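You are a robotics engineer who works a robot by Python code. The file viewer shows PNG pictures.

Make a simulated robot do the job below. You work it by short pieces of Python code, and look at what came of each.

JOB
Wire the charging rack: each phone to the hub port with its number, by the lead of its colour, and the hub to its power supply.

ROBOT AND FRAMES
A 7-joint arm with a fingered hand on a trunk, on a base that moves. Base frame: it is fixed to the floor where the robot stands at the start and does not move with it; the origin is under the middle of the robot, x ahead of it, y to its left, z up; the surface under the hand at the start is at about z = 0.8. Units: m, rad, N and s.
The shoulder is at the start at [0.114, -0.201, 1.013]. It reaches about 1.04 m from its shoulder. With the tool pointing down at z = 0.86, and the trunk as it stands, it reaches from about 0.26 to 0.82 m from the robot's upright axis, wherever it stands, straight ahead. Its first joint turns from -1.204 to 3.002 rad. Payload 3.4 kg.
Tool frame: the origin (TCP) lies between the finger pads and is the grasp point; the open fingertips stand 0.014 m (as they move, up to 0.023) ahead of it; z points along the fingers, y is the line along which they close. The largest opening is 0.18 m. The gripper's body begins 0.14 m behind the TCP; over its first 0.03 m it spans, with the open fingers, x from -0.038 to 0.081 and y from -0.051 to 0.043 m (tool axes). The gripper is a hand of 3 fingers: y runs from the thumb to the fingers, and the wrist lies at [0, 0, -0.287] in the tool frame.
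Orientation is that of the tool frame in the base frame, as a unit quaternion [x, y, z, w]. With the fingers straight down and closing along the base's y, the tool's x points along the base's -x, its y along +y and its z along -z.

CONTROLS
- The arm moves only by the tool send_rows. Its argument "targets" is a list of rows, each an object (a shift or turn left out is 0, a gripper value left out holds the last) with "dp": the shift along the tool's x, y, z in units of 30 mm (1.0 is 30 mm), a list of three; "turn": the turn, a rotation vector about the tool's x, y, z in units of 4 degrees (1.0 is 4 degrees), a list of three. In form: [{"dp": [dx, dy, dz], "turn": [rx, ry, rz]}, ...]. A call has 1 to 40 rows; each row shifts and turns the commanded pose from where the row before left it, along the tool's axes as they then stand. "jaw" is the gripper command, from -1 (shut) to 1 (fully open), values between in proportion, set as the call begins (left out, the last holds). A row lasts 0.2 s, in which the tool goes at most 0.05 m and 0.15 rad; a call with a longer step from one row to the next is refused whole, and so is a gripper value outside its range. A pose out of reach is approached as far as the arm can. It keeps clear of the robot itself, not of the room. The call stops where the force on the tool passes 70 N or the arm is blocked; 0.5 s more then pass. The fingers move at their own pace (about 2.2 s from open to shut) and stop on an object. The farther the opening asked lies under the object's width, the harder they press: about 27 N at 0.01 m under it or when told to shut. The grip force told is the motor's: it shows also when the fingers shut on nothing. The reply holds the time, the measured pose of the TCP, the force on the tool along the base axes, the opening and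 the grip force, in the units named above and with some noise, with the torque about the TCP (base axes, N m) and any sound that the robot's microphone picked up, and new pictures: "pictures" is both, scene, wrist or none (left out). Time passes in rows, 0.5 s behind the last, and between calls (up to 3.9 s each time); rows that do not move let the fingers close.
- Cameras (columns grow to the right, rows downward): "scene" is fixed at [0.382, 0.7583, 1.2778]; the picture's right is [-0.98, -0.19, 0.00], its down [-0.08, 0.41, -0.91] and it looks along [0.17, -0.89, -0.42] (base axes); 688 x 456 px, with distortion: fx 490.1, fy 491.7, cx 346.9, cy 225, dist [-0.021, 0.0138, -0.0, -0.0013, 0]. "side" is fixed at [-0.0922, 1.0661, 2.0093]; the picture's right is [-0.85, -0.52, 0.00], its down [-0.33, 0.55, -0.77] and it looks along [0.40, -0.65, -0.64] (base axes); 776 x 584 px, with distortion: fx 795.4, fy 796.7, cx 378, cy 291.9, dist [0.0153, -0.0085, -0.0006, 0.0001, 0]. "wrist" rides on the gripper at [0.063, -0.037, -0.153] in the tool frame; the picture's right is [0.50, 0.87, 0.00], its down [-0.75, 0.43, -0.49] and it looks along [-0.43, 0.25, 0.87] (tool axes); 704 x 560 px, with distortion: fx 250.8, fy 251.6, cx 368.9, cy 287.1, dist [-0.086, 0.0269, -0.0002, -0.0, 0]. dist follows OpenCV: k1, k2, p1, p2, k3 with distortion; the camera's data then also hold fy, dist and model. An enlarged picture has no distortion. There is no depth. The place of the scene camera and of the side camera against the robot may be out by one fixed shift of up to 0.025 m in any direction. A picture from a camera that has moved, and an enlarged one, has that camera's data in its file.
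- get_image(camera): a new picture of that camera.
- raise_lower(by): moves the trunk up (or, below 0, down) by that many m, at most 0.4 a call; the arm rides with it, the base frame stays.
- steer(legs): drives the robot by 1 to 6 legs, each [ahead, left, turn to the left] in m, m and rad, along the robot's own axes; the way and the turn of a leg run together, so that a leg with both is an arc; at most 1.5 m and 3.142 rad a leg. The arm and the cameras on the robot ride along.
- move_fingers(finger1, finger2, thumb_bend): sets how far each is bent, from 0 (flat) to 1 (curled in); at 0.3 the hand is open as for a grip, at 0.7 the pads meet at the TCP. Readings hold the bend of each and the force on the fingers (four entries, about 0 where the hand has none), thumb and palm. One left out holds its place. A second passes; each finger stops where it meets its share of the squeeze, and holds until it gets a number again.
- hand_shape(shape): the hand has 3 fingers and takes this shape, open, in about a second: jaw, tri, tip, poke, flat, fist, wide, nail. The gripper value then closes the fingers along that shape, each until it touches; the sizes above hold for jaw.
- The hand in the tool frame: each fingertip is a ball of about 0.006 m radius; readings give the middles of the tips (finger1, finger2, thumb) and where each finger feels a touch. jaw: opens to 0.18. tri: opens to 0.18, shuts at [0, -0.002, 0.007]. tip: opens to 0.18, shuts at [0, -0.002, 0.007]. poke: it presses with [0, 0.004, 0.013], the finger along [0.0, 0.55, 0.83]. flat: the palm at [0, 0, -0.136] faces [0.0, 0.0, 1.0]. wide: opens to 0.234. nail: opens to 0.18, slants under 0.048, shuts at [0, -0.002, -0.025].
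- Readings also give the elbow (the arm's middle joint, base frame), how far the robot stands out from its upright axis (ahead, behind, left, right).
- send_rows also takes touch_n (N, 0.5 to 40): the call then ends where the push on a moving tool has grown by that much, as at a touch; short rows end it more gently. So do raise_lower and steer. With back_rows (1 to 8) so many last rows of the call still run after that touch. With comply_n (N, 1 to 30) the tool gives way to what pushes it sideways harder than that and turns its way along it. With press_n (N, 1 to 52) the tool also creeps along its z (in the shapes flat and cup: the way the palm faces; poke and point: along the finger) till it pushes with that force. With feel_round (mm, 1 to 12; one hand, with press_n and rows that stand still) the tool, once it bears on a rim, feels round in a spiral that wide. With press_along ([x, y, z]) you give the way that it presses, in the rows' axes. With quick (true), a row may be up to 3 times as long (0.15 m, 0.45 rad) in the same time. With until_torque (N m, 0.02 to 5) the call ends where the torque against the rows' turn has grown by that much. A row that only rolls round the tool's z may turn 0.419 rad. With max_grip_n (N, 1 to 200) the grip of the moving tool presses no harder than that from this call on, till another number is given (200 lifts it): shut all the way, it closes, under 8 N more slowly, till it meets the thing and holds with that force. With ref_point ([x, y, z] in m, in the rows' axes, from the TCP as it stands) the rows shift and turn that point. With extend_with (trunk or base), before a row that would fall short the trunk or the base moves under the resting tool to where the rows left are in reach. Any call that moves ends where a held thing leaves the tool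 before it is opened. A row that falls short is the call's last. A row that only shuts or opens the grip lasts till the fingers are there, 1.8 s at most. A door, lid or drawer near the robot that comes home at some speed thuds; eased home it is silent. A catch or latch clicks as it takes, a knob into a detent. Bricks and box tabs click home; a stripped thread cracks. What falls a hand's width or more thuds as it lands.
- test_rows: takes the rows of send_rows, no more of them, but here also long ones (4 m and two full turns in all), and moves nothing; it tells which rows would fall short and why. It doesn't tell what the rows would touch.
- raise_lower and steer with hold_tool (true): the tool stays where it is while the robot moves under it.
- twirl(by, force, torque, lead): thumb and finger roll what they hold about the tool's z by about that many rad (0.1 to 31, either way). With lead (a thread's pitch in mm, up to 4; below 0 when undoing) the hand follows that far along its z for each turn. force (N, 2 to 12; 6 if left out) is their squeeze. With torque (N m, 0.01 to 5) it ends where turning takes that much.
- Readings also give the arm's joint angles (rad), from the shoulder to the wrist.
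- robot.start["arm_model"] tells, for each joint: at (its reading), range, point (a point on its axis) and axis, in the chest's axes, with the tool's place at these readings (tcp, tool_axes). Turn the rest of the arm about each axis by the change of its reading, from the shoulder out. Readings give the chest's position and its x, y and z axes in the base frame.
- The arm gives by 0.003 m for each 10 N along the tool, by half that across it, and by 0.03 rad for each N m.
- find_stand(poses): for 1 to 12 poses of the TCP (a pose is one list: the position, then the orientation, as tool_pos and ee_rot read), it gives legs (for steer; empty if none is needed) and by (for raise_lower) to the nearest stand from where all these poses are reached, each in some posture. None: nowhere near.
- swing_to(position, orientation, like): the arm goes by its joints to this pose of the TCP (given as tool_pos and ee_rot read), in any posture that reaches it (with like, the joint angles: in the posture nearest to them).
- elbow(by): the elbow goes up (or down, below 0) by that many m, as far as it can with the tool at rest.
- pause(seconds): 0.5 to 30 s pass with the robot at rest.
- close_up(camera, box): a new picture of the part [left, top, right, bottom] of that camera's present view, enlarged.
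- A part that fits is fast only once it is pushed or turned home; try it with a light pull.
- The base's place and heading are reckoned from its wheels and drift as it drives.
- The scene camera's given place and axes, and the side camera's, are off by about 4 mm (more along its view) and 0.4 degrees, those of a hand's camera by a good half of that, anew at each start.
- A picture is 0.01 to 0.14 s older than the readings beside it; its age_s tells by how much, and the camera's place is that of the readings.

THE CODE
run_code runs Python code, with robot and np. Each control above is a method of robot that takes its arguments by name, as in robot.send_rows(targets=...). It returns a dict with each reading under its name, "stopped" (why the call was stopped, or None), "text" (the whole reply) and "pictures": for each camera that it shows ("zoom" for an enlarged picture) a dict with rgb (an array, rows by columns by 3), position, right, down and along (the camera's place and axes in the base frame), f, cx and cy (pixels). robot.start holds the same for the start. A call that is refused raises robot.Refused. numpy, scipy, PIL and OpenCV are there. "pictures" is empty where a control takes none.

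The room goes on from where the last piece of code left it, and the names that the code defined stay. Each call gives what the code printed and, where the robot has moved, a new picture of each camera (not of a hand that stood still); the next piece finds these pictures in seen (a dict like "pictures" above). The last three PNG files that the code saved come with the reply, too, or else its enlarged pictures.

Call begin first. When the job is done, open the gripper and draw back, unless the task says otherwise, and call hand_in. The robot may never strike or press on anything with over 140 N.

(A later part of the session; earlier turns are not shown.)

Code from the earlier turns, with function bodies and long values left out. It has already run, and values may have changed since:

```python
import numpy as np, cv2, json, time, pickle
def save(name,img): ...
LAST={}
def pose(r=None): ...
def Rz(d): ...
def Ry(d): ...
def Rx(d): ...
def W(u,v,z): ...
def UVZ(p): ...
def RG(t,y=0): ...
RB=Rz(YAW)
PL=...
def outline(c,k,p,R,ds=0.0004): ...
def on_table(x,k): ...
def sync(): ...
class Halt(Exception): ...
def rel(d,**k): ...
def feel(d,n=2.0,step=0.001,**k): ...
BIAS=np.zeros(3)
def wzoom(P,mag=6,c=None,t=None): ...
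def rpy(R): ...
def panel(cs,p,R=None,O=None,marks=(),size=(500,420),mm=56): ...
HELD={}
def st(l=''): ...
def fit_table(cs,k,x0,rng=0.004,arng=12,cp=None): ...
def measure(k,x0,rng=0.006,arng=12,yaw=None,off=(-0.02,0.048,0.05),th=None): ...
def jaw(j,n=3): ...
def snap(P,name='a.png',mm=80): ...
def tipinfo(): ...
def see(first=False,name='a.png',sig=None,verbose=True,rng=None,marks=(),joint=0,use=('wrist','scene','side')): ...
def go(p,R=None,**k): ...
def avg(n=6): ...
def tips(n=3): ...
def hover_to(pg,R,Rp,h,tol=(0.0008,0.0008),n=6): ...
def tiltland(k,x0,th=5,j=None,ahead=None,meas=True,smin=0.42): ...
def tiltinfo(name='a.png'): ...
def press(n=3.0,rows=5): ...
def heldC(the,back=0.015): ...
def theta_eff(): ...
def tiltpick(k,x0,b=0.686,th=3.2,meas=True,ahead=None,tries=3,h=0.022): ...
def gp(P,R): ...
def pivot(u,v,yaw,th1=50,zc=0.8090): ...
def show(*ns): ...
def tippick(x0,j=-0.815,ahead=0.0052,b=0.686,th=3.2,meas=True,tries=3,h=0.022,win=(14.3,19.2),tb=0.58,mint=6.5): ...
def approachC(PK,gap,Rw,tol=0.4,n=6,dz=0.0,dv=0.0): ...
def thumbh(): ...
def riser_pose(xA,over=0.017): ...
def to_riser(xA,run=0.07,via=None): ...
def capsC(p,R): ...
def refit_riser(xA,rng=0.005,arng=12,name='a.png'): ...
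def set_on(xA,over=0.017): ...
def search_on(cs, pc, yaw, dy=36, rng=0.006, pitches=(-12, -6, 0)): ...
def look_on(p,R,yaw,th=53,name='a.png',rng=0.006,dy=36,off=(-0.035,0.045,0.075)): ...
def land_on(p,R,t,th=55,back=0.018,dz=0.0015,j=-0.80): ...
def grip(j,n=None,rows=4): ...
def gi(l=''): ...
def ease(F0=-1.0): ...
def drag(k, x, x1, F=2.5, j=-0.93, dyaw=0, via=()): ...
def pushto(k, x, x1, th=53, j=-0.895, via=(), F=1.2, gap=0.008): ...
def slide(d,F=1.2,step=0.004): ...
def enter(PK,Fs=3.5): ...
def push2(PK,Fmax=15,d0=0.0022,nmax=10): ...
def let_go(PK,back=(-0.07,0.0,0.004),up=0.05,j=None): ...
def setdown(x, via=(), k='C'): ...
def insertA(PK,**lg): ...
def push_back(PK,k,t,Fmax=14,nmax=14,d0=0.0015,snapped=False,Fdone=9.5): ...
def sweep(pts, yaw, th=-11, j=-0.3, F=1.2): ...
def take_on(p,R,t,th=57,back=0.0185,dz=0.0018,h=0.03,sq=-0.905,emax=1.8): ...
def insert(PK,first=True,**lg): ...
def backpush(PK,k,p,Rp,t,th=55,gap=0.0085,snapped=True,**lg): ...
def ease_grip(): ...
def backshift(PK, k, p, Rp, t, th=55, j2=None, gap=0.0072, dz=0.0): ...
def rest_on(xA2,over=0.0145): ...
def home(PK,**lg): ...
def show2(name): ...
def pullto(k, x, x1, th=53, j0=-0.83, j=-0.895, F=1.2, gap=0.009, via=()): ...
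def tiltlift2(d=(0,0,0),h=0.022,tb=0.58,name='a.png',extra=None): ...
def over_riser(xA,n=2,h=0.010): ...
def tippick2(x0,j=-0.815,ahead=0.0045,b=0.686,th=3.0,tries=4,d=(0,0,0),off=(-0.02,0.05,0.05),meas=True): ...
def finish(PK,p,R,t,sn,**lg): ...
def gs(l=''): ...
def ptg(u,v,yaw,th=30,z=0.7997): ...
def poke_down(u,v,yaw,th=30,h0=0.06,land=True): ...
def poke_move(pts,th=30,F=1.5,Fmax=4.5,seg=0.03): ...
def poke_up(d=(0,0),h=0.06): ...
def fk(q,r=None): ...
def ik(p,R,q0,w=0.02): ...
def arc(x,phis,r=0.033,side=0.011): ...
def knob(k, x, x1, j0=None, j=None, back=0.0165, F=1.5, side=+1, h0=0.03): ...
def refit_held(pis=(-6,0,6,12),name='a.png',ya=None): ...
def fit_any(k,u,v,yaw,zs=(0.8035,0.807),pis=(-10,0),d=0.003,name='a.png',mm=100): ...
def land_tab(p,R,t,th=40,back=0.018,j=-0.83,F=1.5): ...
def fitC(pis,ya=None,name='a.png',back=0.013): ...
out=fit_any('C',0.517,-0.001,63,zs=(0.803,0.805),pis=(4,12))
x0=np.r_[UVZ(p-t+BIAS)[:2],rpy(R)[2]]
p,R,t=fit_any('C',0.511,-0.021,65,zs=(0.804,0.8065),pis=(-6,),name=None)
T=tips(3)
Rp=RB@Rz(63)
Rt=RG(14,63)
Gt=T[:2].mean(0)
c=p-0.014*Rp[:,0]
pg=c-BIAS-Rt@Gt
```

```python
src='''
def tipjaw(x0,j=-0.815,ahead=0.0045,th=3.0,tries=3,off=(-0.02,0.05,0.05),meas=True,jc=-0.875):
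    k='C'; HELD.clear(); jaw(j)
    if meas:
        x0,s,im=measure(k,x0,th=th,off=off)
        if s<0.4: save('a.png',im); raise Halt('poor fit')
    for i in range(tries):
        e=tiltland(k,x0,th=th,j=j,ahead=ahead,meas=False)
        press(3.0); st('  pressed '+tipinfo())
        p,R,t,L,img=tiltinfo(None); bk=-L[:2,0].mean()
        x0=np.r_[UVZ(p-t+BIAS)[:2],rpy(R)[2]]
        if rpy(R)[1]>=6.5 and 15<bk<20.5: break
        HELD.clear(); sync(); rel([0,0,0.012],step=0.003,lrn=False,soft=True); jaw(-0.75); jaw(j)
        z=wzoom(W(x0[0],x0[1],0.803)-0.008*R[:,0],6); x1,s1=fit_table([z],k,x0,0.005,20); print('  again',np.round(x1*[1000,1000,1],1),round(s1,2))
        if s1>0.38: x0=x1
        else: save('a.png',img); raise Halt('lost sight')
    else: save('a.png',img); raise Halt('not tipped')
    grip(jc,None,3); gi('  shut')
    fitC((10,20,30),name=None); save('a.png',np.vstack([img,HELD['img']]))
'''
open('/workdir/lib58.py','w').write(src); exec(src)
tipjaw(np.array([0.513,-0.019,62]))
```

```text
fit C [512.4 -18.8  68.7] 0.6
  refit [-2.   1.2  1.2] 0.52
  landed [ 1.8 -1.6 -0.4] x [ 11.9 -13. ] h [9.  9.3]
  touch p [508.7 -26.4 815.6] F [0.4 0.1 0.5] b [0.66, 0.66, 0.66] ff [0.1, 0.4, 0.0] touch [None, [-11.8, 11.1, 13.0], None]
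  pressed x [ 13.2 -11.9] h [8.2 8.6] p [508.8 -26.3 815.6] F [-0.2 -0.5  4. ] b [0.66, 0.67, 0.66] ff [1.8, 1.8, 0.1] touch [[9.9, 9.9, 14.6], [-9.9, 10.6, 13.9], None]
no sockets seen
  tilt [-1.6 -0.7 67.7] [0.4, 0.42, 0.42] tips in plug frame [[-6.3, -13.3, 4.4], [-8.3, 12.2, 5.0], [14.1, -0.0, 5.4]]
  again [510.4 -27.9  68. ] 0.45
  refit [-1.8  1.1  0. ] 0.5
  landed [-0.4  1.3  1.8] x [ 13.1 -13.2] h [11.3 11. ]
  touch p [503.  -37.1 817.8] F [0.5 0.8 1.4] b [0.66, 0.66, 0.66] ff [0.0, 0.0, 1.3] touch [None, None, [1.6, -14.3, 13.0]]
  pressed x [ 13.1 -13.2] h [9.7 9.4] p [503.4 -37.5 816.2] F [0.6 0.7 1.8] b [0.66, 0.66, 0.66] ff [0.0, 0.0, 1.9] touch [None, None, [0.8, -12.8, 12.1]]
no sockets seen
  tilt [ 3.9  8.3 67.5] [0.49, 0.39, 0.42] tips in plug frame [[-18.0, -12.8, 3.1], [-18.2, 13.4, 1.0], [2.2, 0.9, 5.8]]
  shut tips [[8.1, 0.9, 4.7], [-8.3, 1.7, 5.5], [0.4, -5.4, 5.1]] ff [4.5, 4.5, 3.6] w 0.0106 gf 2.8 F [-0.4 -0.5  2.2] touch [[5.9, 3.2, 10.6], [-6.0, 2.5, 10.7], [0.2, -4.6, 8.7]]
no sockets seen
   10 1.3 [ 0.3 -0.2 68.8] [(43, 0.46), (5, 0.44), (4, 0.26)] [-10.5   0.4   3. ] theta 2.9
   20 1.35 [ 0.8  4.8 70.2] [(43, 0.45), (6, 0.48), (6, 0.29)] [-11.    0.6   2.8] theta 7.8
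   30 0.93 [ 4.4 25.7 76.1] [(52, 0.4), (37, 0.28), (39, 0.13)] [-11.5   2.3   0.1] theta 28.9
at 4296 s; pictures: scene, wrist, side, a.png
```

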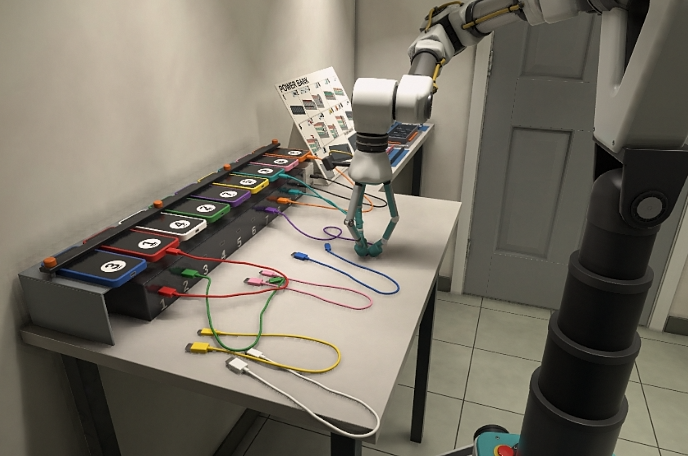

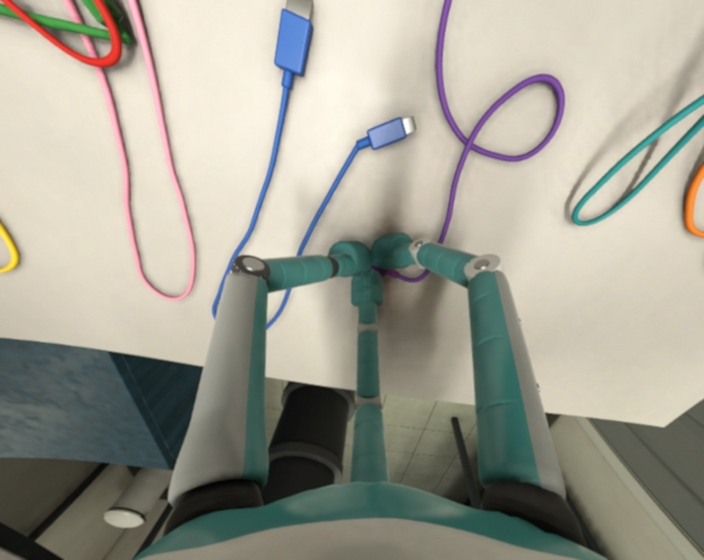

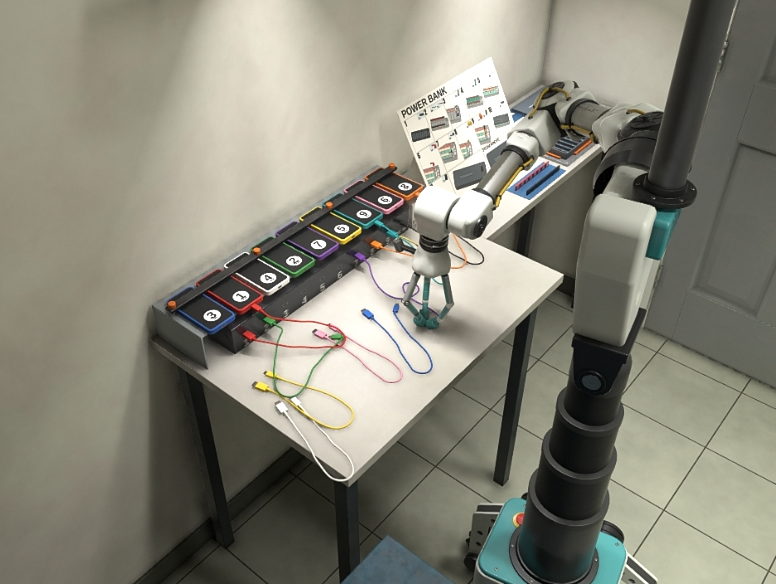

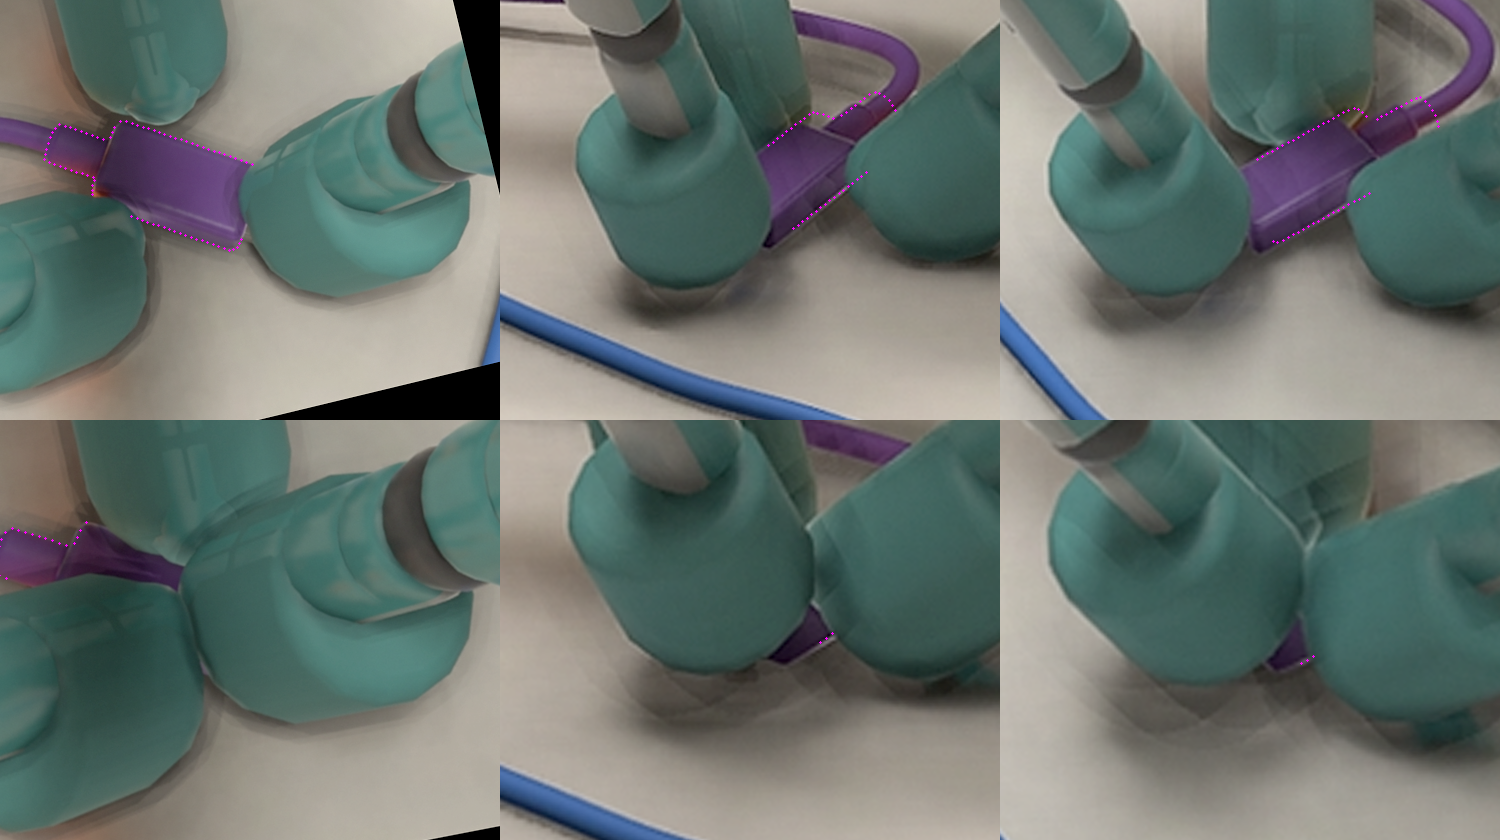

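```python
HELD.clear(); jaw(-0.80,3); sync(); rel([0,0,0.015],step=0.003,lrn=False,soft=True)
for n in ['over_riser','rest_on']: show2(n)
print(PL['A'])
out=tippick2(np.array([0.508,-0.029,68]),off=(-0.02,0.05,0.05))
```

```text
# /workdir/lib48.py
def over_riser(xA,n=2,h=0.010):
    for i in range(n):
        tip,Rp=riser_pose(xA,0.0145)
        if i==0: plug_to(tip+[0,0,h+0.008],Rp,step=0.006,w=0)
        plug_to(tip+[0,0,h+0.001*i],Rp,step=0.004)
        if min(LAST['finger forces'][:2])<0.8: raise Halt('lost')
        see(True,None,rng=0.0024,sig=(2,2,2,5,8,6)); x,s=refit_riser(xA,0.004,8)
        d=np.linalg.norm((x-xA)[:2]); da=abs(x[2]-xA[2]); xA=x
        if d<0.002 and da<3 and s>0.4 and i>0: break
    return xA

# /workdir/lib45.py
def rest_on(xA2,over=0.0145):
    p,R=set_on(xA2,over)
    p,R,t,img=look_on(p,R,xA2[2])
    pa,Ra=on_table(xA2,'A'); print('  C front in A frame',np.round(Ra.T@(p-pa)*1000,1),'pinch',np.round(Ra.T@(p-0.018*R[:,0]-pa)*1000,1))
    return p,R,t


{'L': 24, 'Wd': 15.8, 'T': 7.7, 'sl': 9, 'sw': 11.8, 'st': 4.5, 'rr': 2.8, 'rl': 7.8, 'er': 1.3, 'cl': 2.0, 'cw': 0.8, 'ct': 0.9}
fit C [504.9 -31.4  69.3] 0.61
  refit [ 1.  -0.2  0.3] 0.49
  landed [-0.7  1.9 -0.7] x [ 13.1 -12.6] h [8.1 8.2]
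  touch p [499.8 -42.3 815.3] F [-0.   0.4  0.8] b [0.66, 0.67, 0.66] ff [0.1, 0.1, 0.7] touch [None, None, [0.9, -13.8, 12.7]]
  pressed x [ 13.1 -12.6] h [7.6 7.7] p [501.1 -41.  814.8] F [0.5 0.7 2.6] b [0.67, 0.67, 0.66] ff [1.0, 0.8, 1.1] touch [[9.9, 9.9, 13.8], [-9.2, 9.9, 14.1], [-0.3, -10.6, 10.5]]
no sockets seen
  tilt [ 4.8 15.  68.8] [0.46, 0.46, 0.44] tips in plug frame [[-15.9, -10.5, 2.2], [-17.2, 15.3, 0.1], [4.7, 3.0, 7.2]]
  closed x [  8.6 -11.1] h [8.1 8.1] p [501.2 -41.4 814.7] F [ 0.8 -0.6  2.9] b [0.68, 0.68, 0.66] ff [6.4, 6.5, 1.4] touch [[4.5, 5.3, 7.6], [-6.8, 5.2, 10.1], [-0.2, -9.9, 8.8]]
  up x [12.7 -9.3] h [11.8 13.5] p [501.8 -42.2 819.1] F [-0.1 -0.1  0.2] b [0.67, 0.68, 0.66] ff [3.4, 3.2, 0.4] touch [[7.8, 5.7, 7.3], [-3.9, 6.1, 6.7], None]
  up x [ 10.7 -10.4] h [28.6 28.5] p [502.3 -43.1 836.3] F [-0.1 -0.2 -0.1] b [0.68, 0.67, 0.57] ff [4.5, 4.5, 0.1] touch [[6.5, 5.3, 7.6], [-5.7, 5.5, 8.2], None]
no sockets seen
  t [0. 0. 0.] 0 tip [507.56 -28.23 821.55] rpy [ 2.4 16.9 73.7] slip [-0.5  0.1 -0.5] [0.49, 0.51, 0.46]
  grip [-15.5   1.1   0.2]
at 4329 s; pictures: scene, wrist, side, a.png
```

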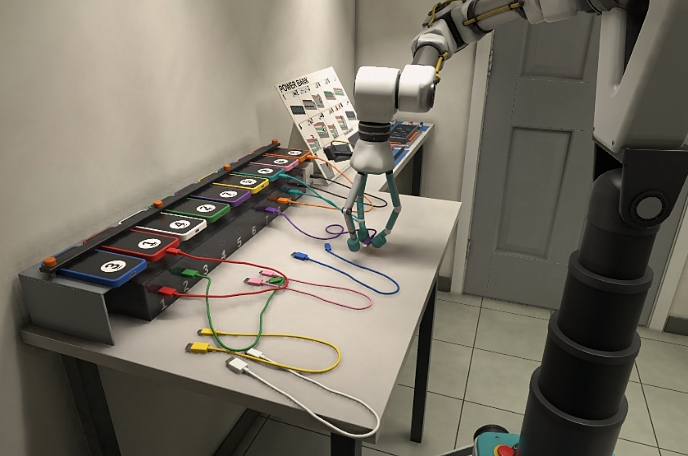

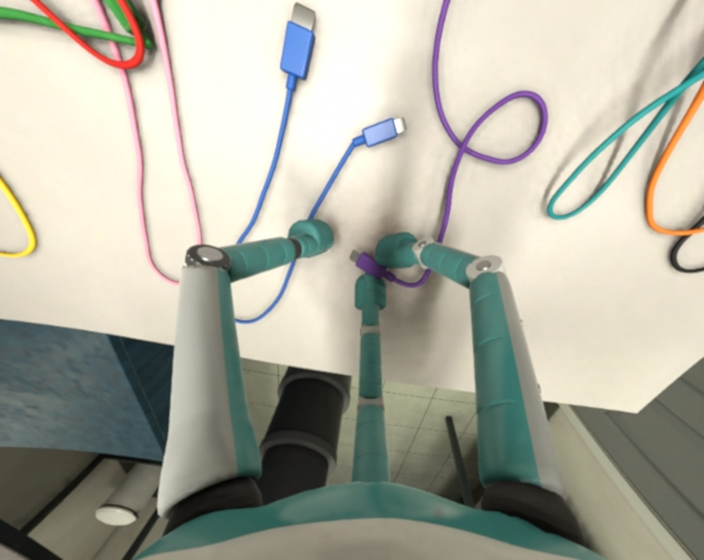

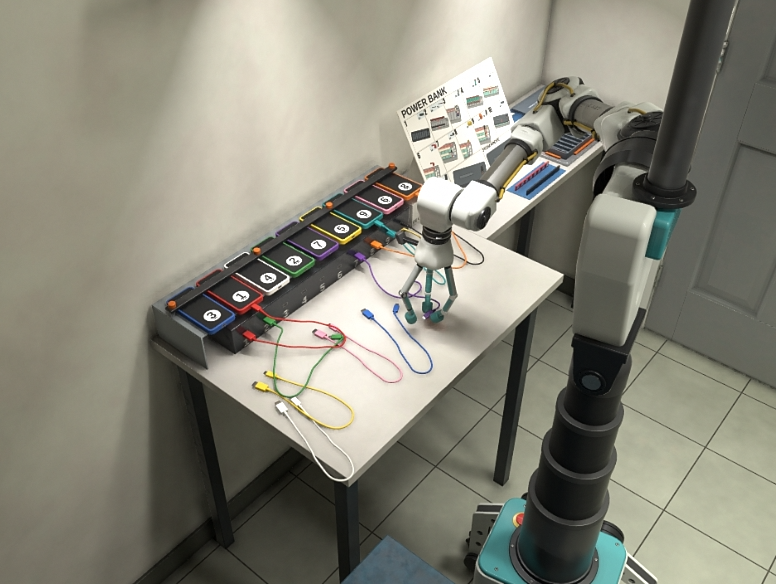

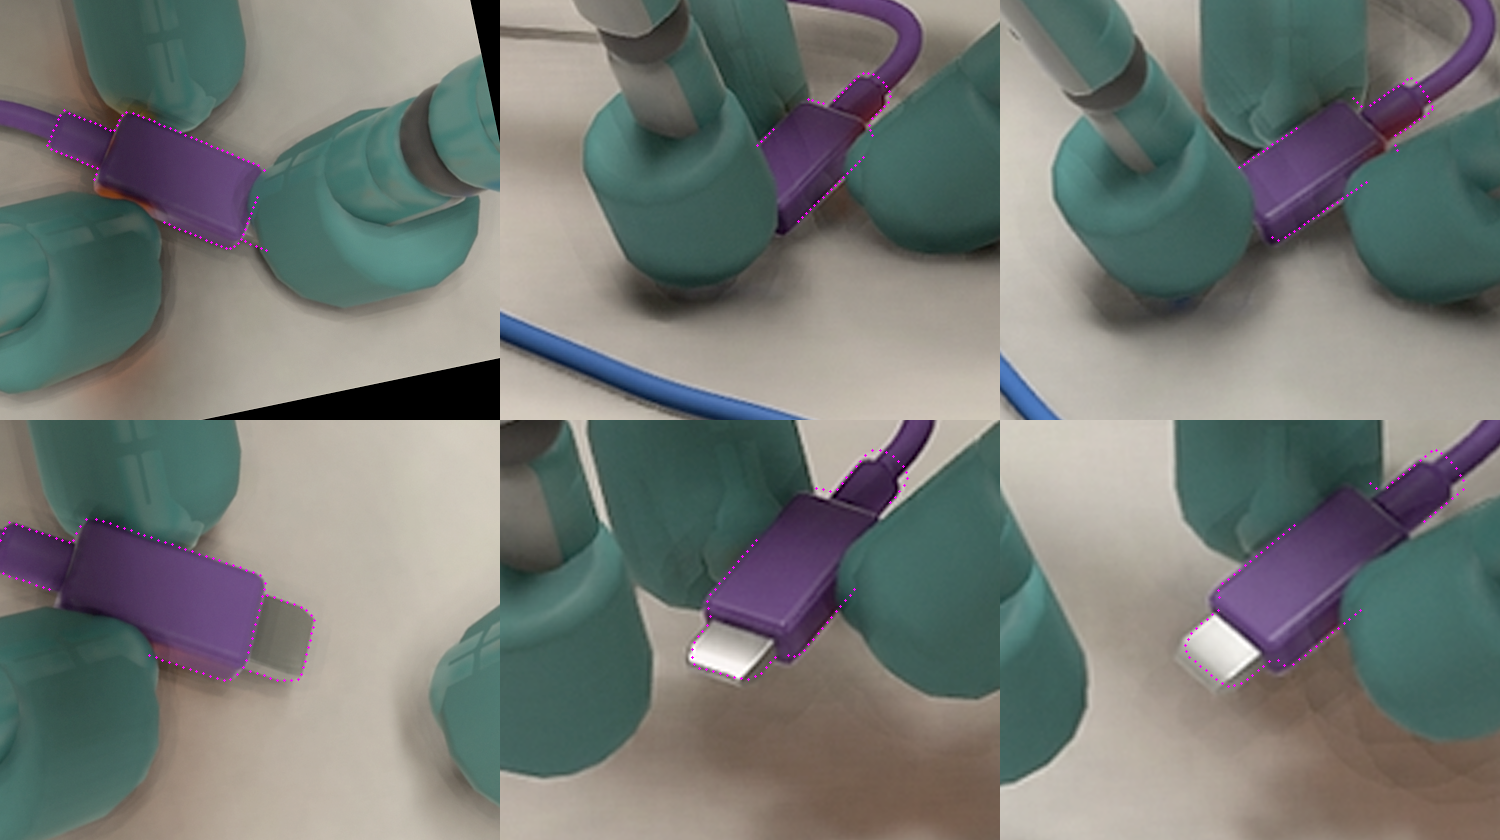

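```python
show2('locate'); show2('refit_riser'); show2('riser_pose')
z=wzoom(W(0.625,0.015,0.804),3)
xA,s=fit_table([z],'A',np.array([0.634,0.014,-8]),0.016,14); print(xA,s)
pa,Ra=on_table(xA,'A'); save('a.png',panel([z],pa-0.01*Ra[:,0],Ra,[(outline(z,'A',pa,Ra)[0]+[0.01,0,0],)],size=(500,420),mm=100))
print(theta_eff(),HELD['G'],HELD['p'])
```

```text
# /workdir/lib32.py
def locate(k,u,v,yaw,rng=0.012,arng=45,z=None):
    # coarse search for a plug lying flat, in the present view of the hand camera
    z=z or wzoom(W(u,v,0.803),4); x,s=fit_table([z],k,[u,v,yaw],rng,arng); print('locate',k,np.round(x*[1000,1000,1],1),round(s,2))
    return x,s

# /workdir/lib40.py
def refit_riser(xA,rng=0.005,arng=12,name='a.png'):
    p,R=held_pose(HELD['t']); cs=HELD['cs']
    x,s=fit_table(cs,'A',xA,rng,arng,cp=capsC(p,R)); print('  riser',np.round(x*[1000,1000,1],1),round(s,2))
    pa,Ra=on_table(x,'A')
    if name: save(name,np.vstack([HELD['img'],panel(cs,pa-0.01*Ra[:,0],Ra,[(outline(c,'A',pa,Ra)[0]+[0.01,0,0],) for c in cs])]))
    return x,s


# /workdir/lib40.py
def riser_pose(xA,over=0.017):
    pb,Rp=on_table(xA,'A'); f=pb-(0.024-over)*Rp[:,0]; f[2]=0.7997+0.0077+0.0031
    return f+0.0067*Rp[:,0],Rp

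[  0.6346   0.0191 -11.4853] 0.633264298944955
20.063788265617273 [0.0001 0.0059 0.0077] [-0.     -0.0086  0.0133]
at 4329 s; pictures: a.png
```

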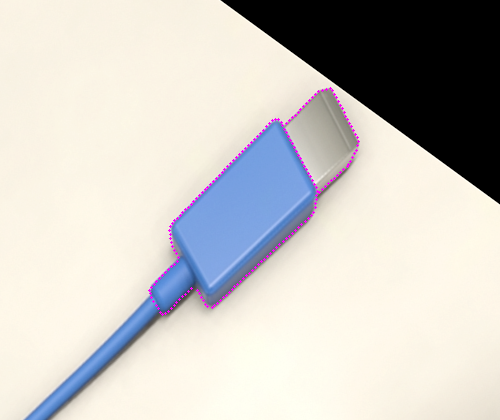

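```python
src='''
def piv_pose(xA,th,h,ahead=0.007,t=None):
    pa,Ra=on_table(xA,'A'); g=pa+ahead*Ra[:,0]; g[2]=0.7997+h; R=RG(th,xA[2]); t=BIAS if t is None else t
    return g-t-R@HELD['G'],R
def pinched(n=0.8):
    if min(LAST['finger forces'][:2])<n: raise Halt('lost')
def in_A(xA,p,R):
    pa,Ra=on_table(xA,'A'); pa=pa.copy(); pa[2]=0.7997; g=p+R@(HELD['R'].T@(HELD['G']-HELD['p']))
    print('  pinch in A frame',np.round(Ra.T@(g-pa)*1000,1),'tail',np.round(Ra.T@(p-0.028*R[:,0]-pa)*1000,1),'grip',np.round(HELD['R'].T@(HELD['G']-HELD['p'])*1000,1),'theta',round(theta_eff(),1))
    return Ra.T@(g-pa),Ra.T@(p-0.028*R[:,0]-pa)
'''
open('/workdir/lib59.py','w').write(src); exec(src)
pt,Rt=pose(); G=HELD['G']
Rm=RG(15,30); go(W(0.57,-0.01,0.832)-Rm@G,Rm,step=0.006,w=0); pinched(); gs('mid')
pg,Rg=piv_pose(xA,25,0.028); go(pg,Rg,step=0.006,w=0); pinched()
pg,Rg=piv_pose(xA,25,0.021); go(pg,Rg,step=0.004); pinched(); gs('over')
p,R,tip=see(True,None,rng=0.0024,sig=(2,2,2,5,8,6)); xA2,s=refit_riser(xA,0.004,8); in_A(xA2,p,R)
```

```text
mid x [ 10.7 -10.4] y [  5.8   6.  -35.4] ff [4.5, 4.6, 0.1] w 0.0262 touch [[5.7, 4.7, 7.4], [-6.5, 6.1, 8.3], None]
over x [ 10.7 -10.8] y [  5.8   6.8 -35.4] ff [4.4, 4.3, 0.1] w 0.0261 touch [[6.1, 5.0, 6.9], [-5.3, 6.3, 8.9], None]
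  t [0.8 0.3 0.6] 2 tip [664.77  16.24 821.61] rpy [-3.1 -4.4 -6.5] slip [-0.5  3.  -0.7] [0.45, 0.61, 0.51]
  riser [634.8  20.8 -12.5] 0.53
  pinch in A frame [ 8.9 -2.  21.2] tail [-4.2 -1.6 19.3] grip [-15.   -1.8   0.8] theta 20.8
at 4337 s; pictures: scene, wrist, side, a.png
```

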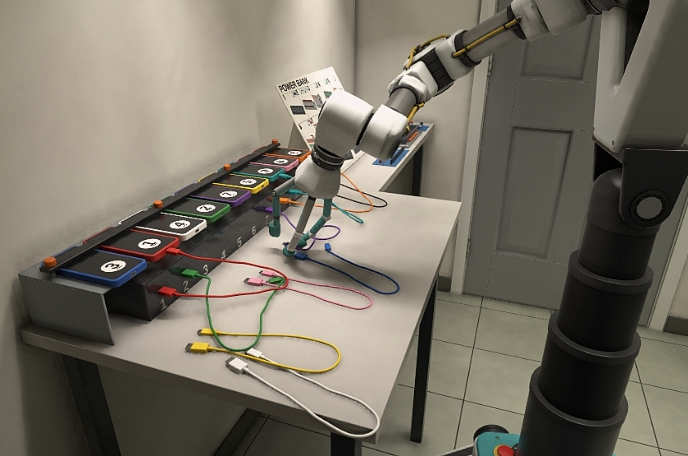

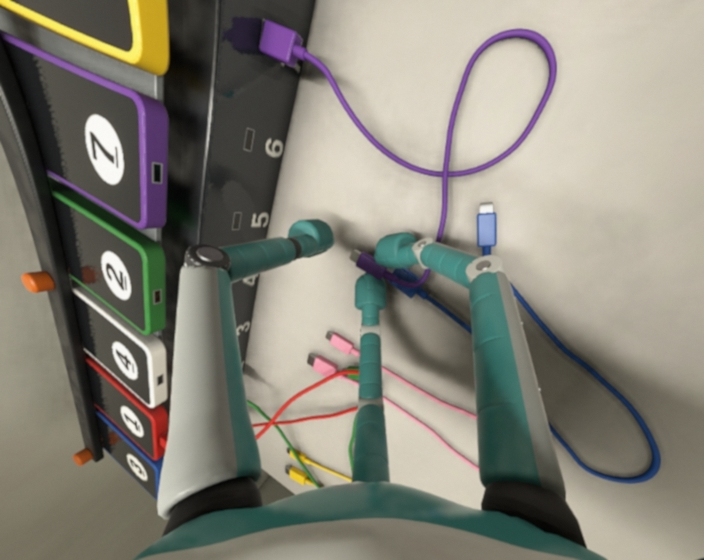

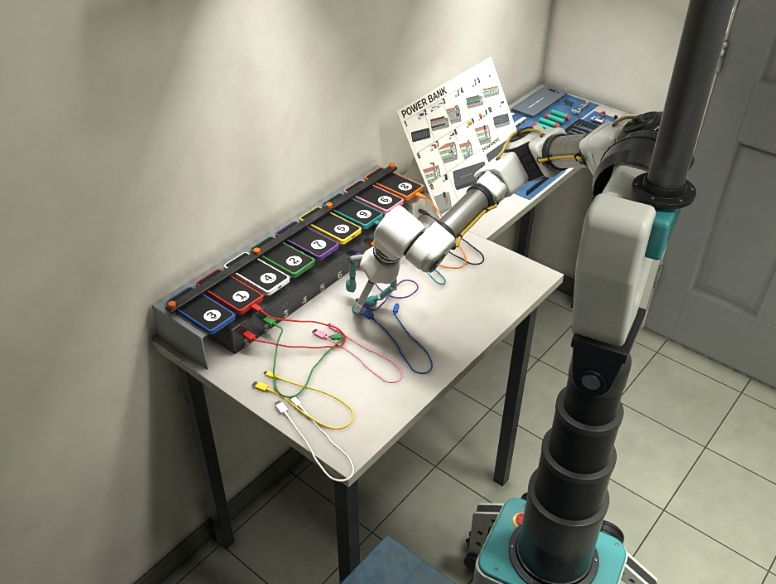

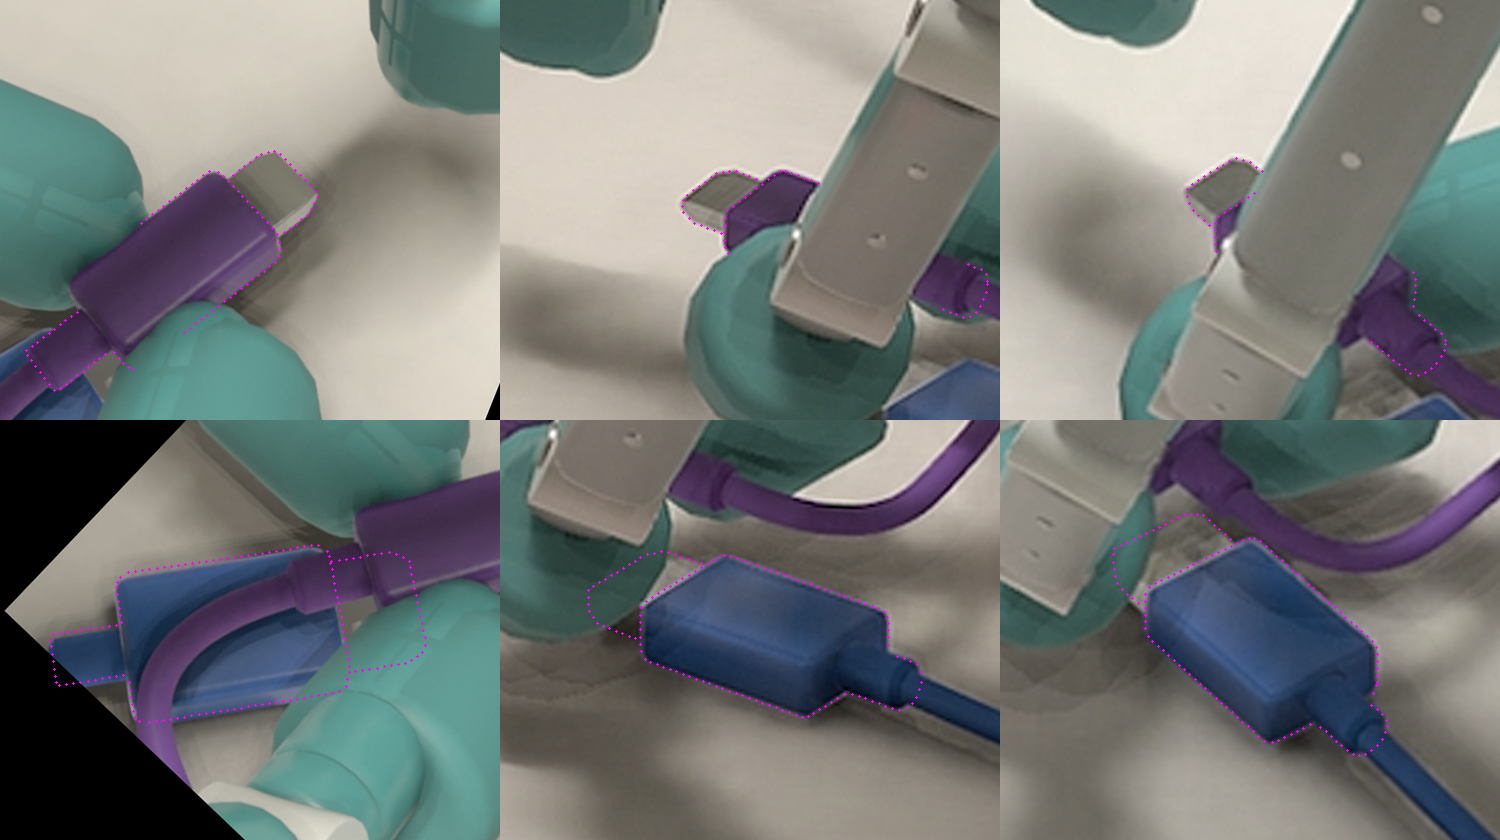

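```python
t=HELD['t']; xA=xA2
pg,Rg=piv_pose(xA,25,0.0115,0.0065,t); s=go(pg,Rg,step=0.0015,touch_n=2.0); print(s); gs('low'); st('low '+tipinfo())
for th in (33,40):
    pg,Rg=piv_pose(xA,th,0.0108,0.0065,t); go(pg,Rg,step=0.0015); gs(str(th)); st(tipinfo()); pinched()
HELD['R']=pose()[1].T@RB@Rz(-7)@Ry(-2); HELD['p']=HELD['G']+HELD['R']@[0.015,0.001,-0.0005]
p,R,tip=see(True,None,rng=0.0024,sig=(2,2,2,5,10,6)); xA2,s=refit_riser(xA,0.004,8); in_A(xA2,p,R)
```

```text
None
low x [11.7 -9.7] y [  6.9   3.6 -35.4] ff [3.4, 3.3, 0.1] w 0.0287 touch [[7.4, 6.1, 8.2], [-5.3, 4.8, 8.1], None]
low x [11.7 -9.7] h [ 8.5 11.1] p [641.5  18.3 819.1] F [-0.1 -0.1  0.2] b [0.67, 0.68, 0.57] ff [3.4, 3.3, 0.1] touch [[7.4, 6.1, 8.2], [-5.3, 4.8, 8.1], None]
33 x [11.7 -9.7] y [  6.9   3.6 -35.4] ff [3.5, 3.3, 0.1] w 0.029 touch [[6.7, 5.6, 7.7], [-5.4, 4.7, 7.9], None]
x [11.7 -9.7] h [ 8.9 11.9] p [640.5  20.3 819.8] F [-0.1 -0.   0.5] b [0.67, 0.68, 0.57] ff [3.5, 3.3, 0.1] touch [[6.7, 5.6, 7.7], [-5.4, 4.7, 7.9], None]
40 x [11.7 -9.7] y [  6.9   3.6 -35.4] ff [3.4, 3.3, 0.1] w 0.0291 touch [[7.4, 5.8, 7.8], [-5.1, 5.0, 7.4], None]
x [11.7 -9.7] h [ 9.8 12.9] p [640.   18.4 820.7] F [ 0.3 -0.2  0.5] b [0.67, 0.68, 0.57] ff [3.4, 3.3, 0.1] touch [[7.4, 5.8, 7.8], [-5.1, 5.0, 7.4], None]
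  t [1.3 0.8 0.7] 2 tip [663.59  12.89 809.72] rpy [  9.8   1.2 -17. ] slip [ 1.4 -3.3 -1.3] [0.43, 0.67, 0.67]
  riser [634.5  22.3 -11.8] 0.54
  pinch in A frame [ 7.8 -1.8 12. ] tail [-4.1 -0.1 10.7] grip [-16.   -0.3   1.6] theta 41.1
at 4343 s; pictures: scene, wrist, side, a.png
```

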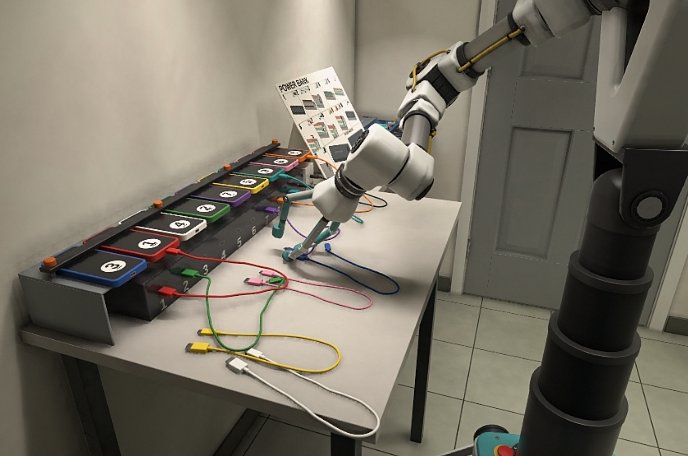

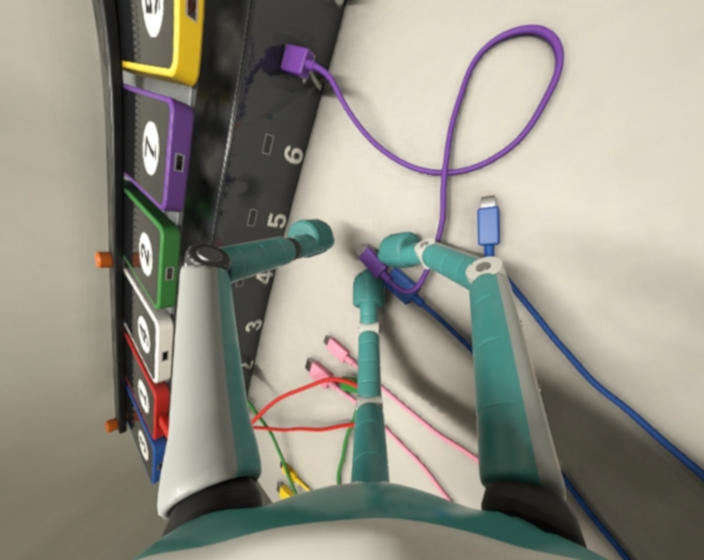

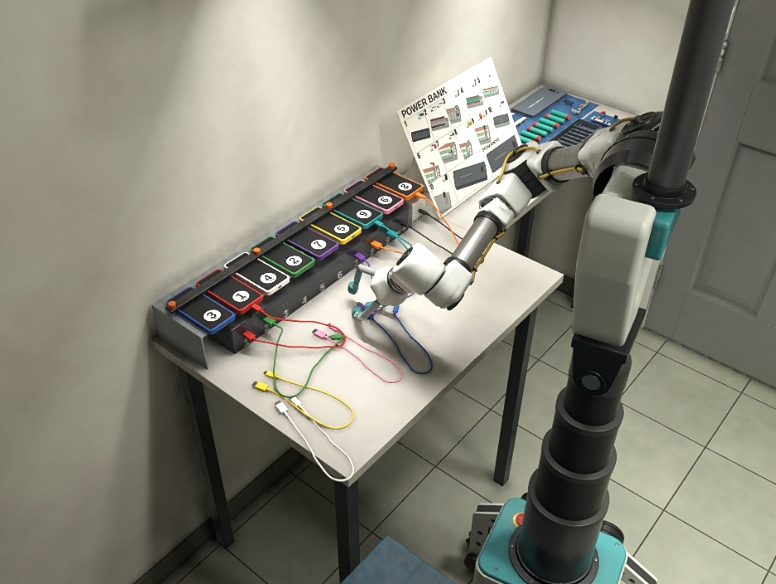

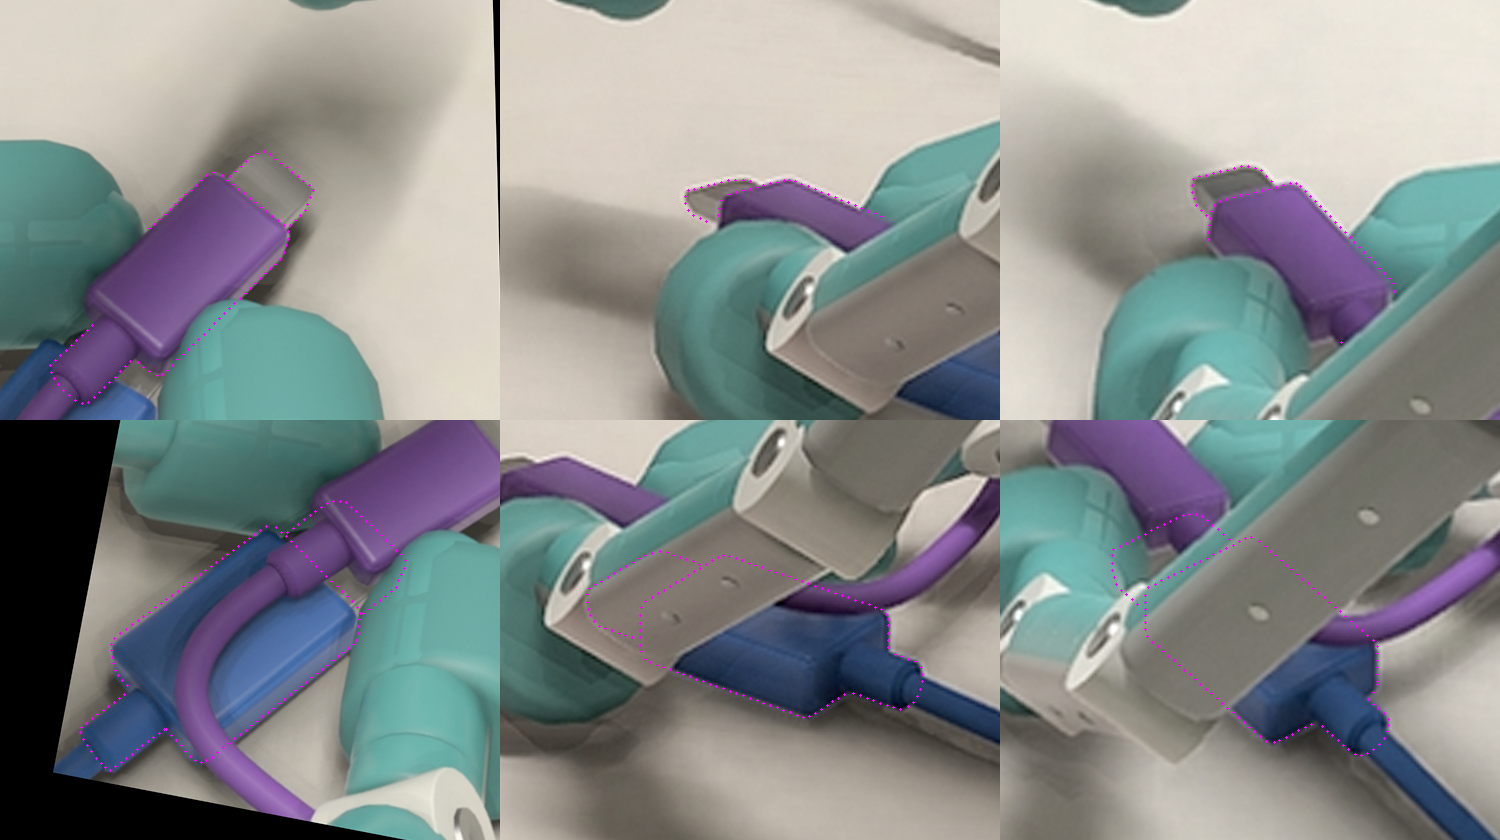

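```python
t=HELD['t']; xA=xA2
for th in (48,55):
    pg,Rg=piv_pose(xA,th,0.0103,0.0065,t); go(pg,Rg,step=0.0015); gs(str(th)); st(tipinfo()); pinched()
HELD['R']=pose()[1].T@RB@Rz(-15)@Ry(0)@Rx(8) if 'Rx' in globals() else pose()[1].T@RB@Rz(-15); HELD['p']=HELD['G']+HELD['R']@[0.016,0.0003,-0.001]
p,R,tip=see(True,None,rng=0.0024,sig=(2,2,2,8,8,6)); in_A(xA,p,R); im0=HELD['img']
grip(-0.885,None,3); gi('shut')
p,R,tip=see(True,None,rng=0.0024,sig=(2,2,2,8,8,6)); in_A(xA,p,R); save('a.png',np.vstack([im0,HELD['img']]))
```

```text
48 x [11.7 -9.7] y [  6.9   3.6 -35.4] ff [3.3, 3.4, 0.1] w 0.0283 touch [[7.5, 5.6, 7.3], [-5.7, 4.9, 8.1], None]
x [11.7 -9.7] h [ 8.2 11.5] p [637.3  20.4 818.9] F [ 0.4 -0.3  1.4] b [0.67, 0.68, 0.57] ff [3.3, 3.4, 0.1] touch [[7.5, 5.6, 7.3], [-5.7, 4.9, 8.1], None]
55 x [11.7 -9.7] y [  6.9   3.6 -35.4] ff [3.3, 3.5, 0.0] w 0.0283 touch [[7.1, 5.6, 7.1], [-4.6, 5.0, 7.8], None]
x [11.7 -9.7] h [ 8.3 11.8] p [637.4  20.3 818.7] F [ 0.5 -0.1  1. ] b [0.67, 0.68, 0.57] ff [3.3, 3.5, 0.0] touch [[7.1, 5.6, 7.1], [-4.6, 5.0, 7.8], None]
  t [-0.1  0.8  1.2] 4 tip [662.56  14.98 809.26] rpy [ 11.3   2.4 -14.8] slip [ 0.3  0.1 -0.1] [0.43, 0.6, 0.58]
  pinch in A frame [ 6.  -0.7 10.9] tail [-5.7  0.4 11. ] grip [-16.3  -0.4   0.5] theta 57.4
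shut tips [[10.8, 5.6, 6.5], [-10.9, 6.1, 7.8], [0.3, -10.9, 6.8]] ff [0.9, 1.1, 0.0] w 0.0106 gf 0.0 F [ 0.1 -0.3  0.2] touch [[6.4, 6.1, 7.6], [-5.5, 6.3, 8.4], None]
  t [0.  0.8 1.2] 4 tip [662.26  17.38 808.09] rpy [ -0.3   4.6 -11.1] slip [-0.9  1.9 -1. ] [0.41, 0.59, 0.55]
  pinch in A frame [ 6.2 -0.7 10.9] tail [-6.4  0.4 11.2] grip [-15.4  -1.3   0.7] theta 59.7
at 4350 s; pictures: scene, wrist, side, a.png
```

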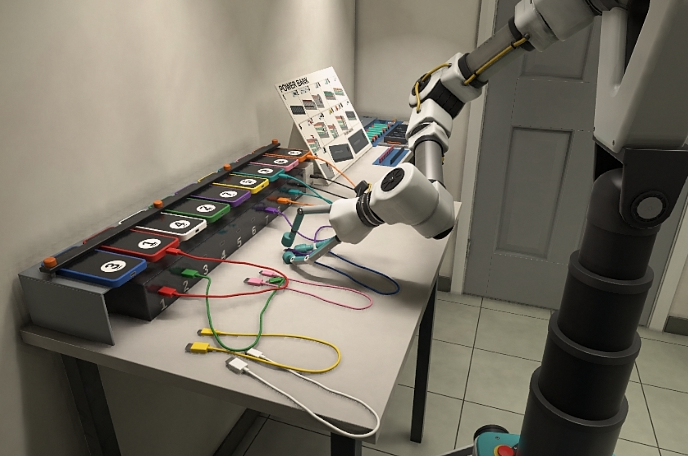

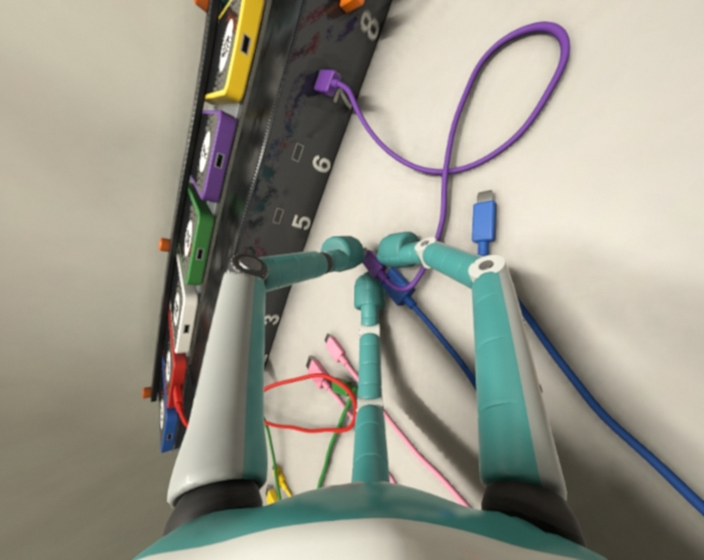

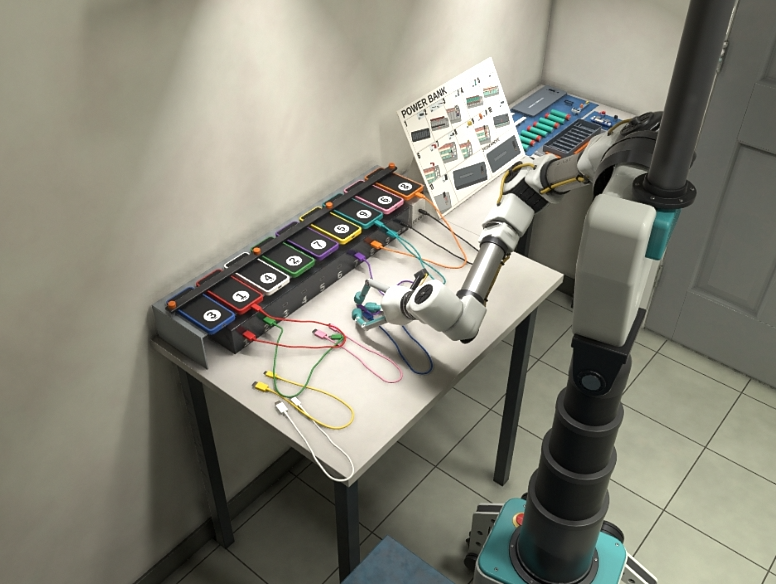

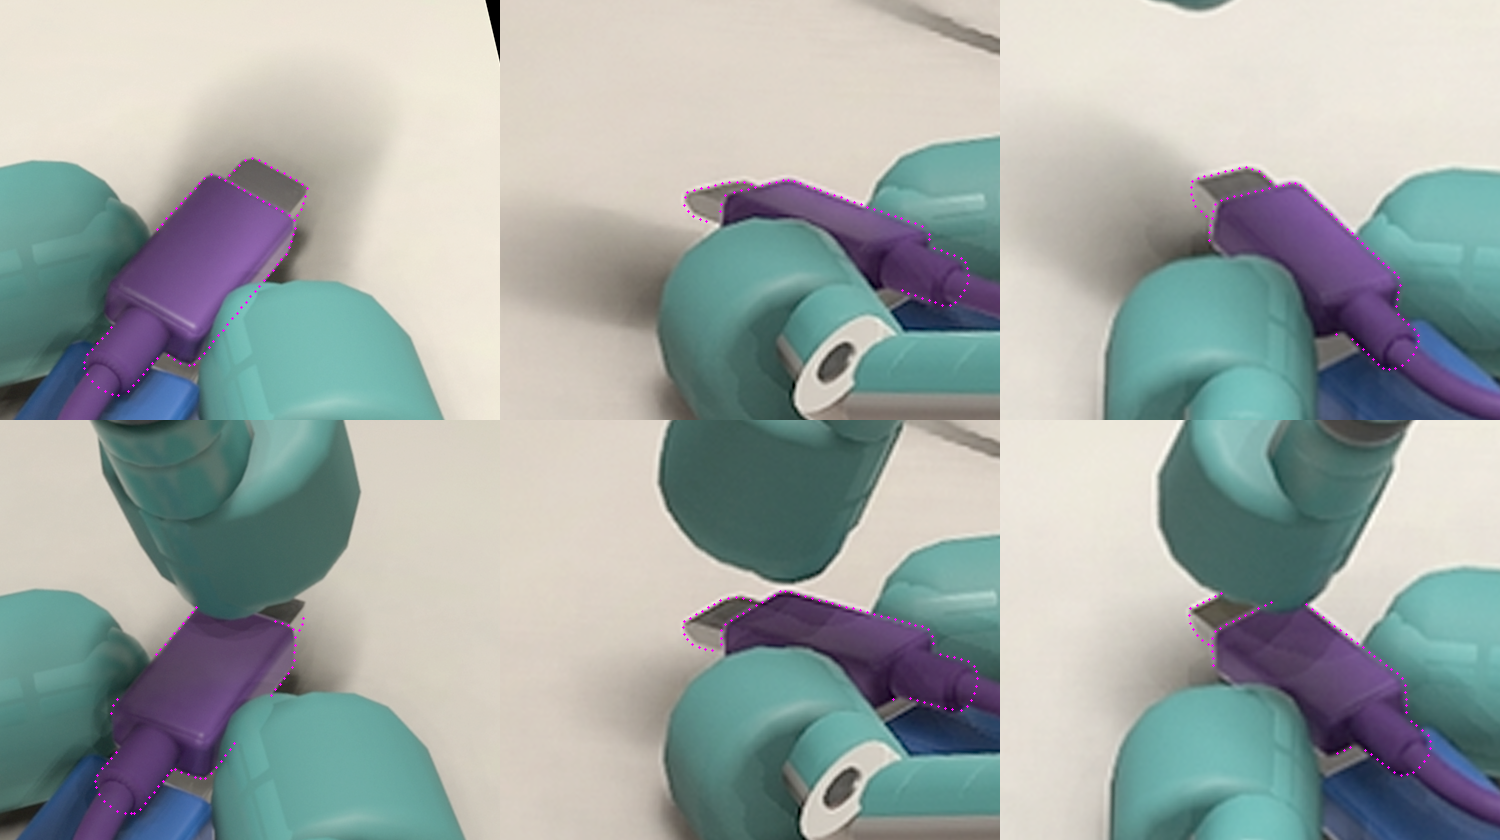

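```python
for j in (-0.905,-0.925):
    grip(j,None,3); gi(str(j))
    if not all(LAST.get('touch')[:2]): break
p,R,tip=see(True,'a.png',rng=0.0018,sig=(2,2,2,8,8,6)); in_A(xA,p,R)
```

```text
-0.905 tips [[11.1, 6.7, 8.5], [-10.9, 6.1, 7.8], [0.3, -10.9, 6.8]] ff [1.6, 1.6, 0.0] w 0.0094 gf 0.1 F [0.1 0.1 0.3] touch [[6.1, 5.8, 7.9], [-6.2, 6.4, 8.4], None]
-0.925 tips [[11.1, 6.7, 8.5], [-10.9, 6.1, 7.8], [-0.6, -9.5, 8.0]] ff [2.3, 2.4, 0.0] w 0.0063 gf 0.1 F [ 0.1 -0.2  0.1] touch [[5.9, 6.1, 8.6], [-6.0, 5.8, 7.3], None]
  t [0.1 0.7 1.1] 4 tip [663.08  17.31 807.84] rpy [  0.5   5.  -10.9] slip [ 0.9  0.1 -0.1] [0.35, 0.57, 0.55]
  pinch in A frame [ 6.2 -0.8 10.9] tail [-5.6  0.4 11.2] grip [-16.3  -1.4   0.7] theta 60.1
at 4353 s; pictures: scene, wrist, side, a.png
```

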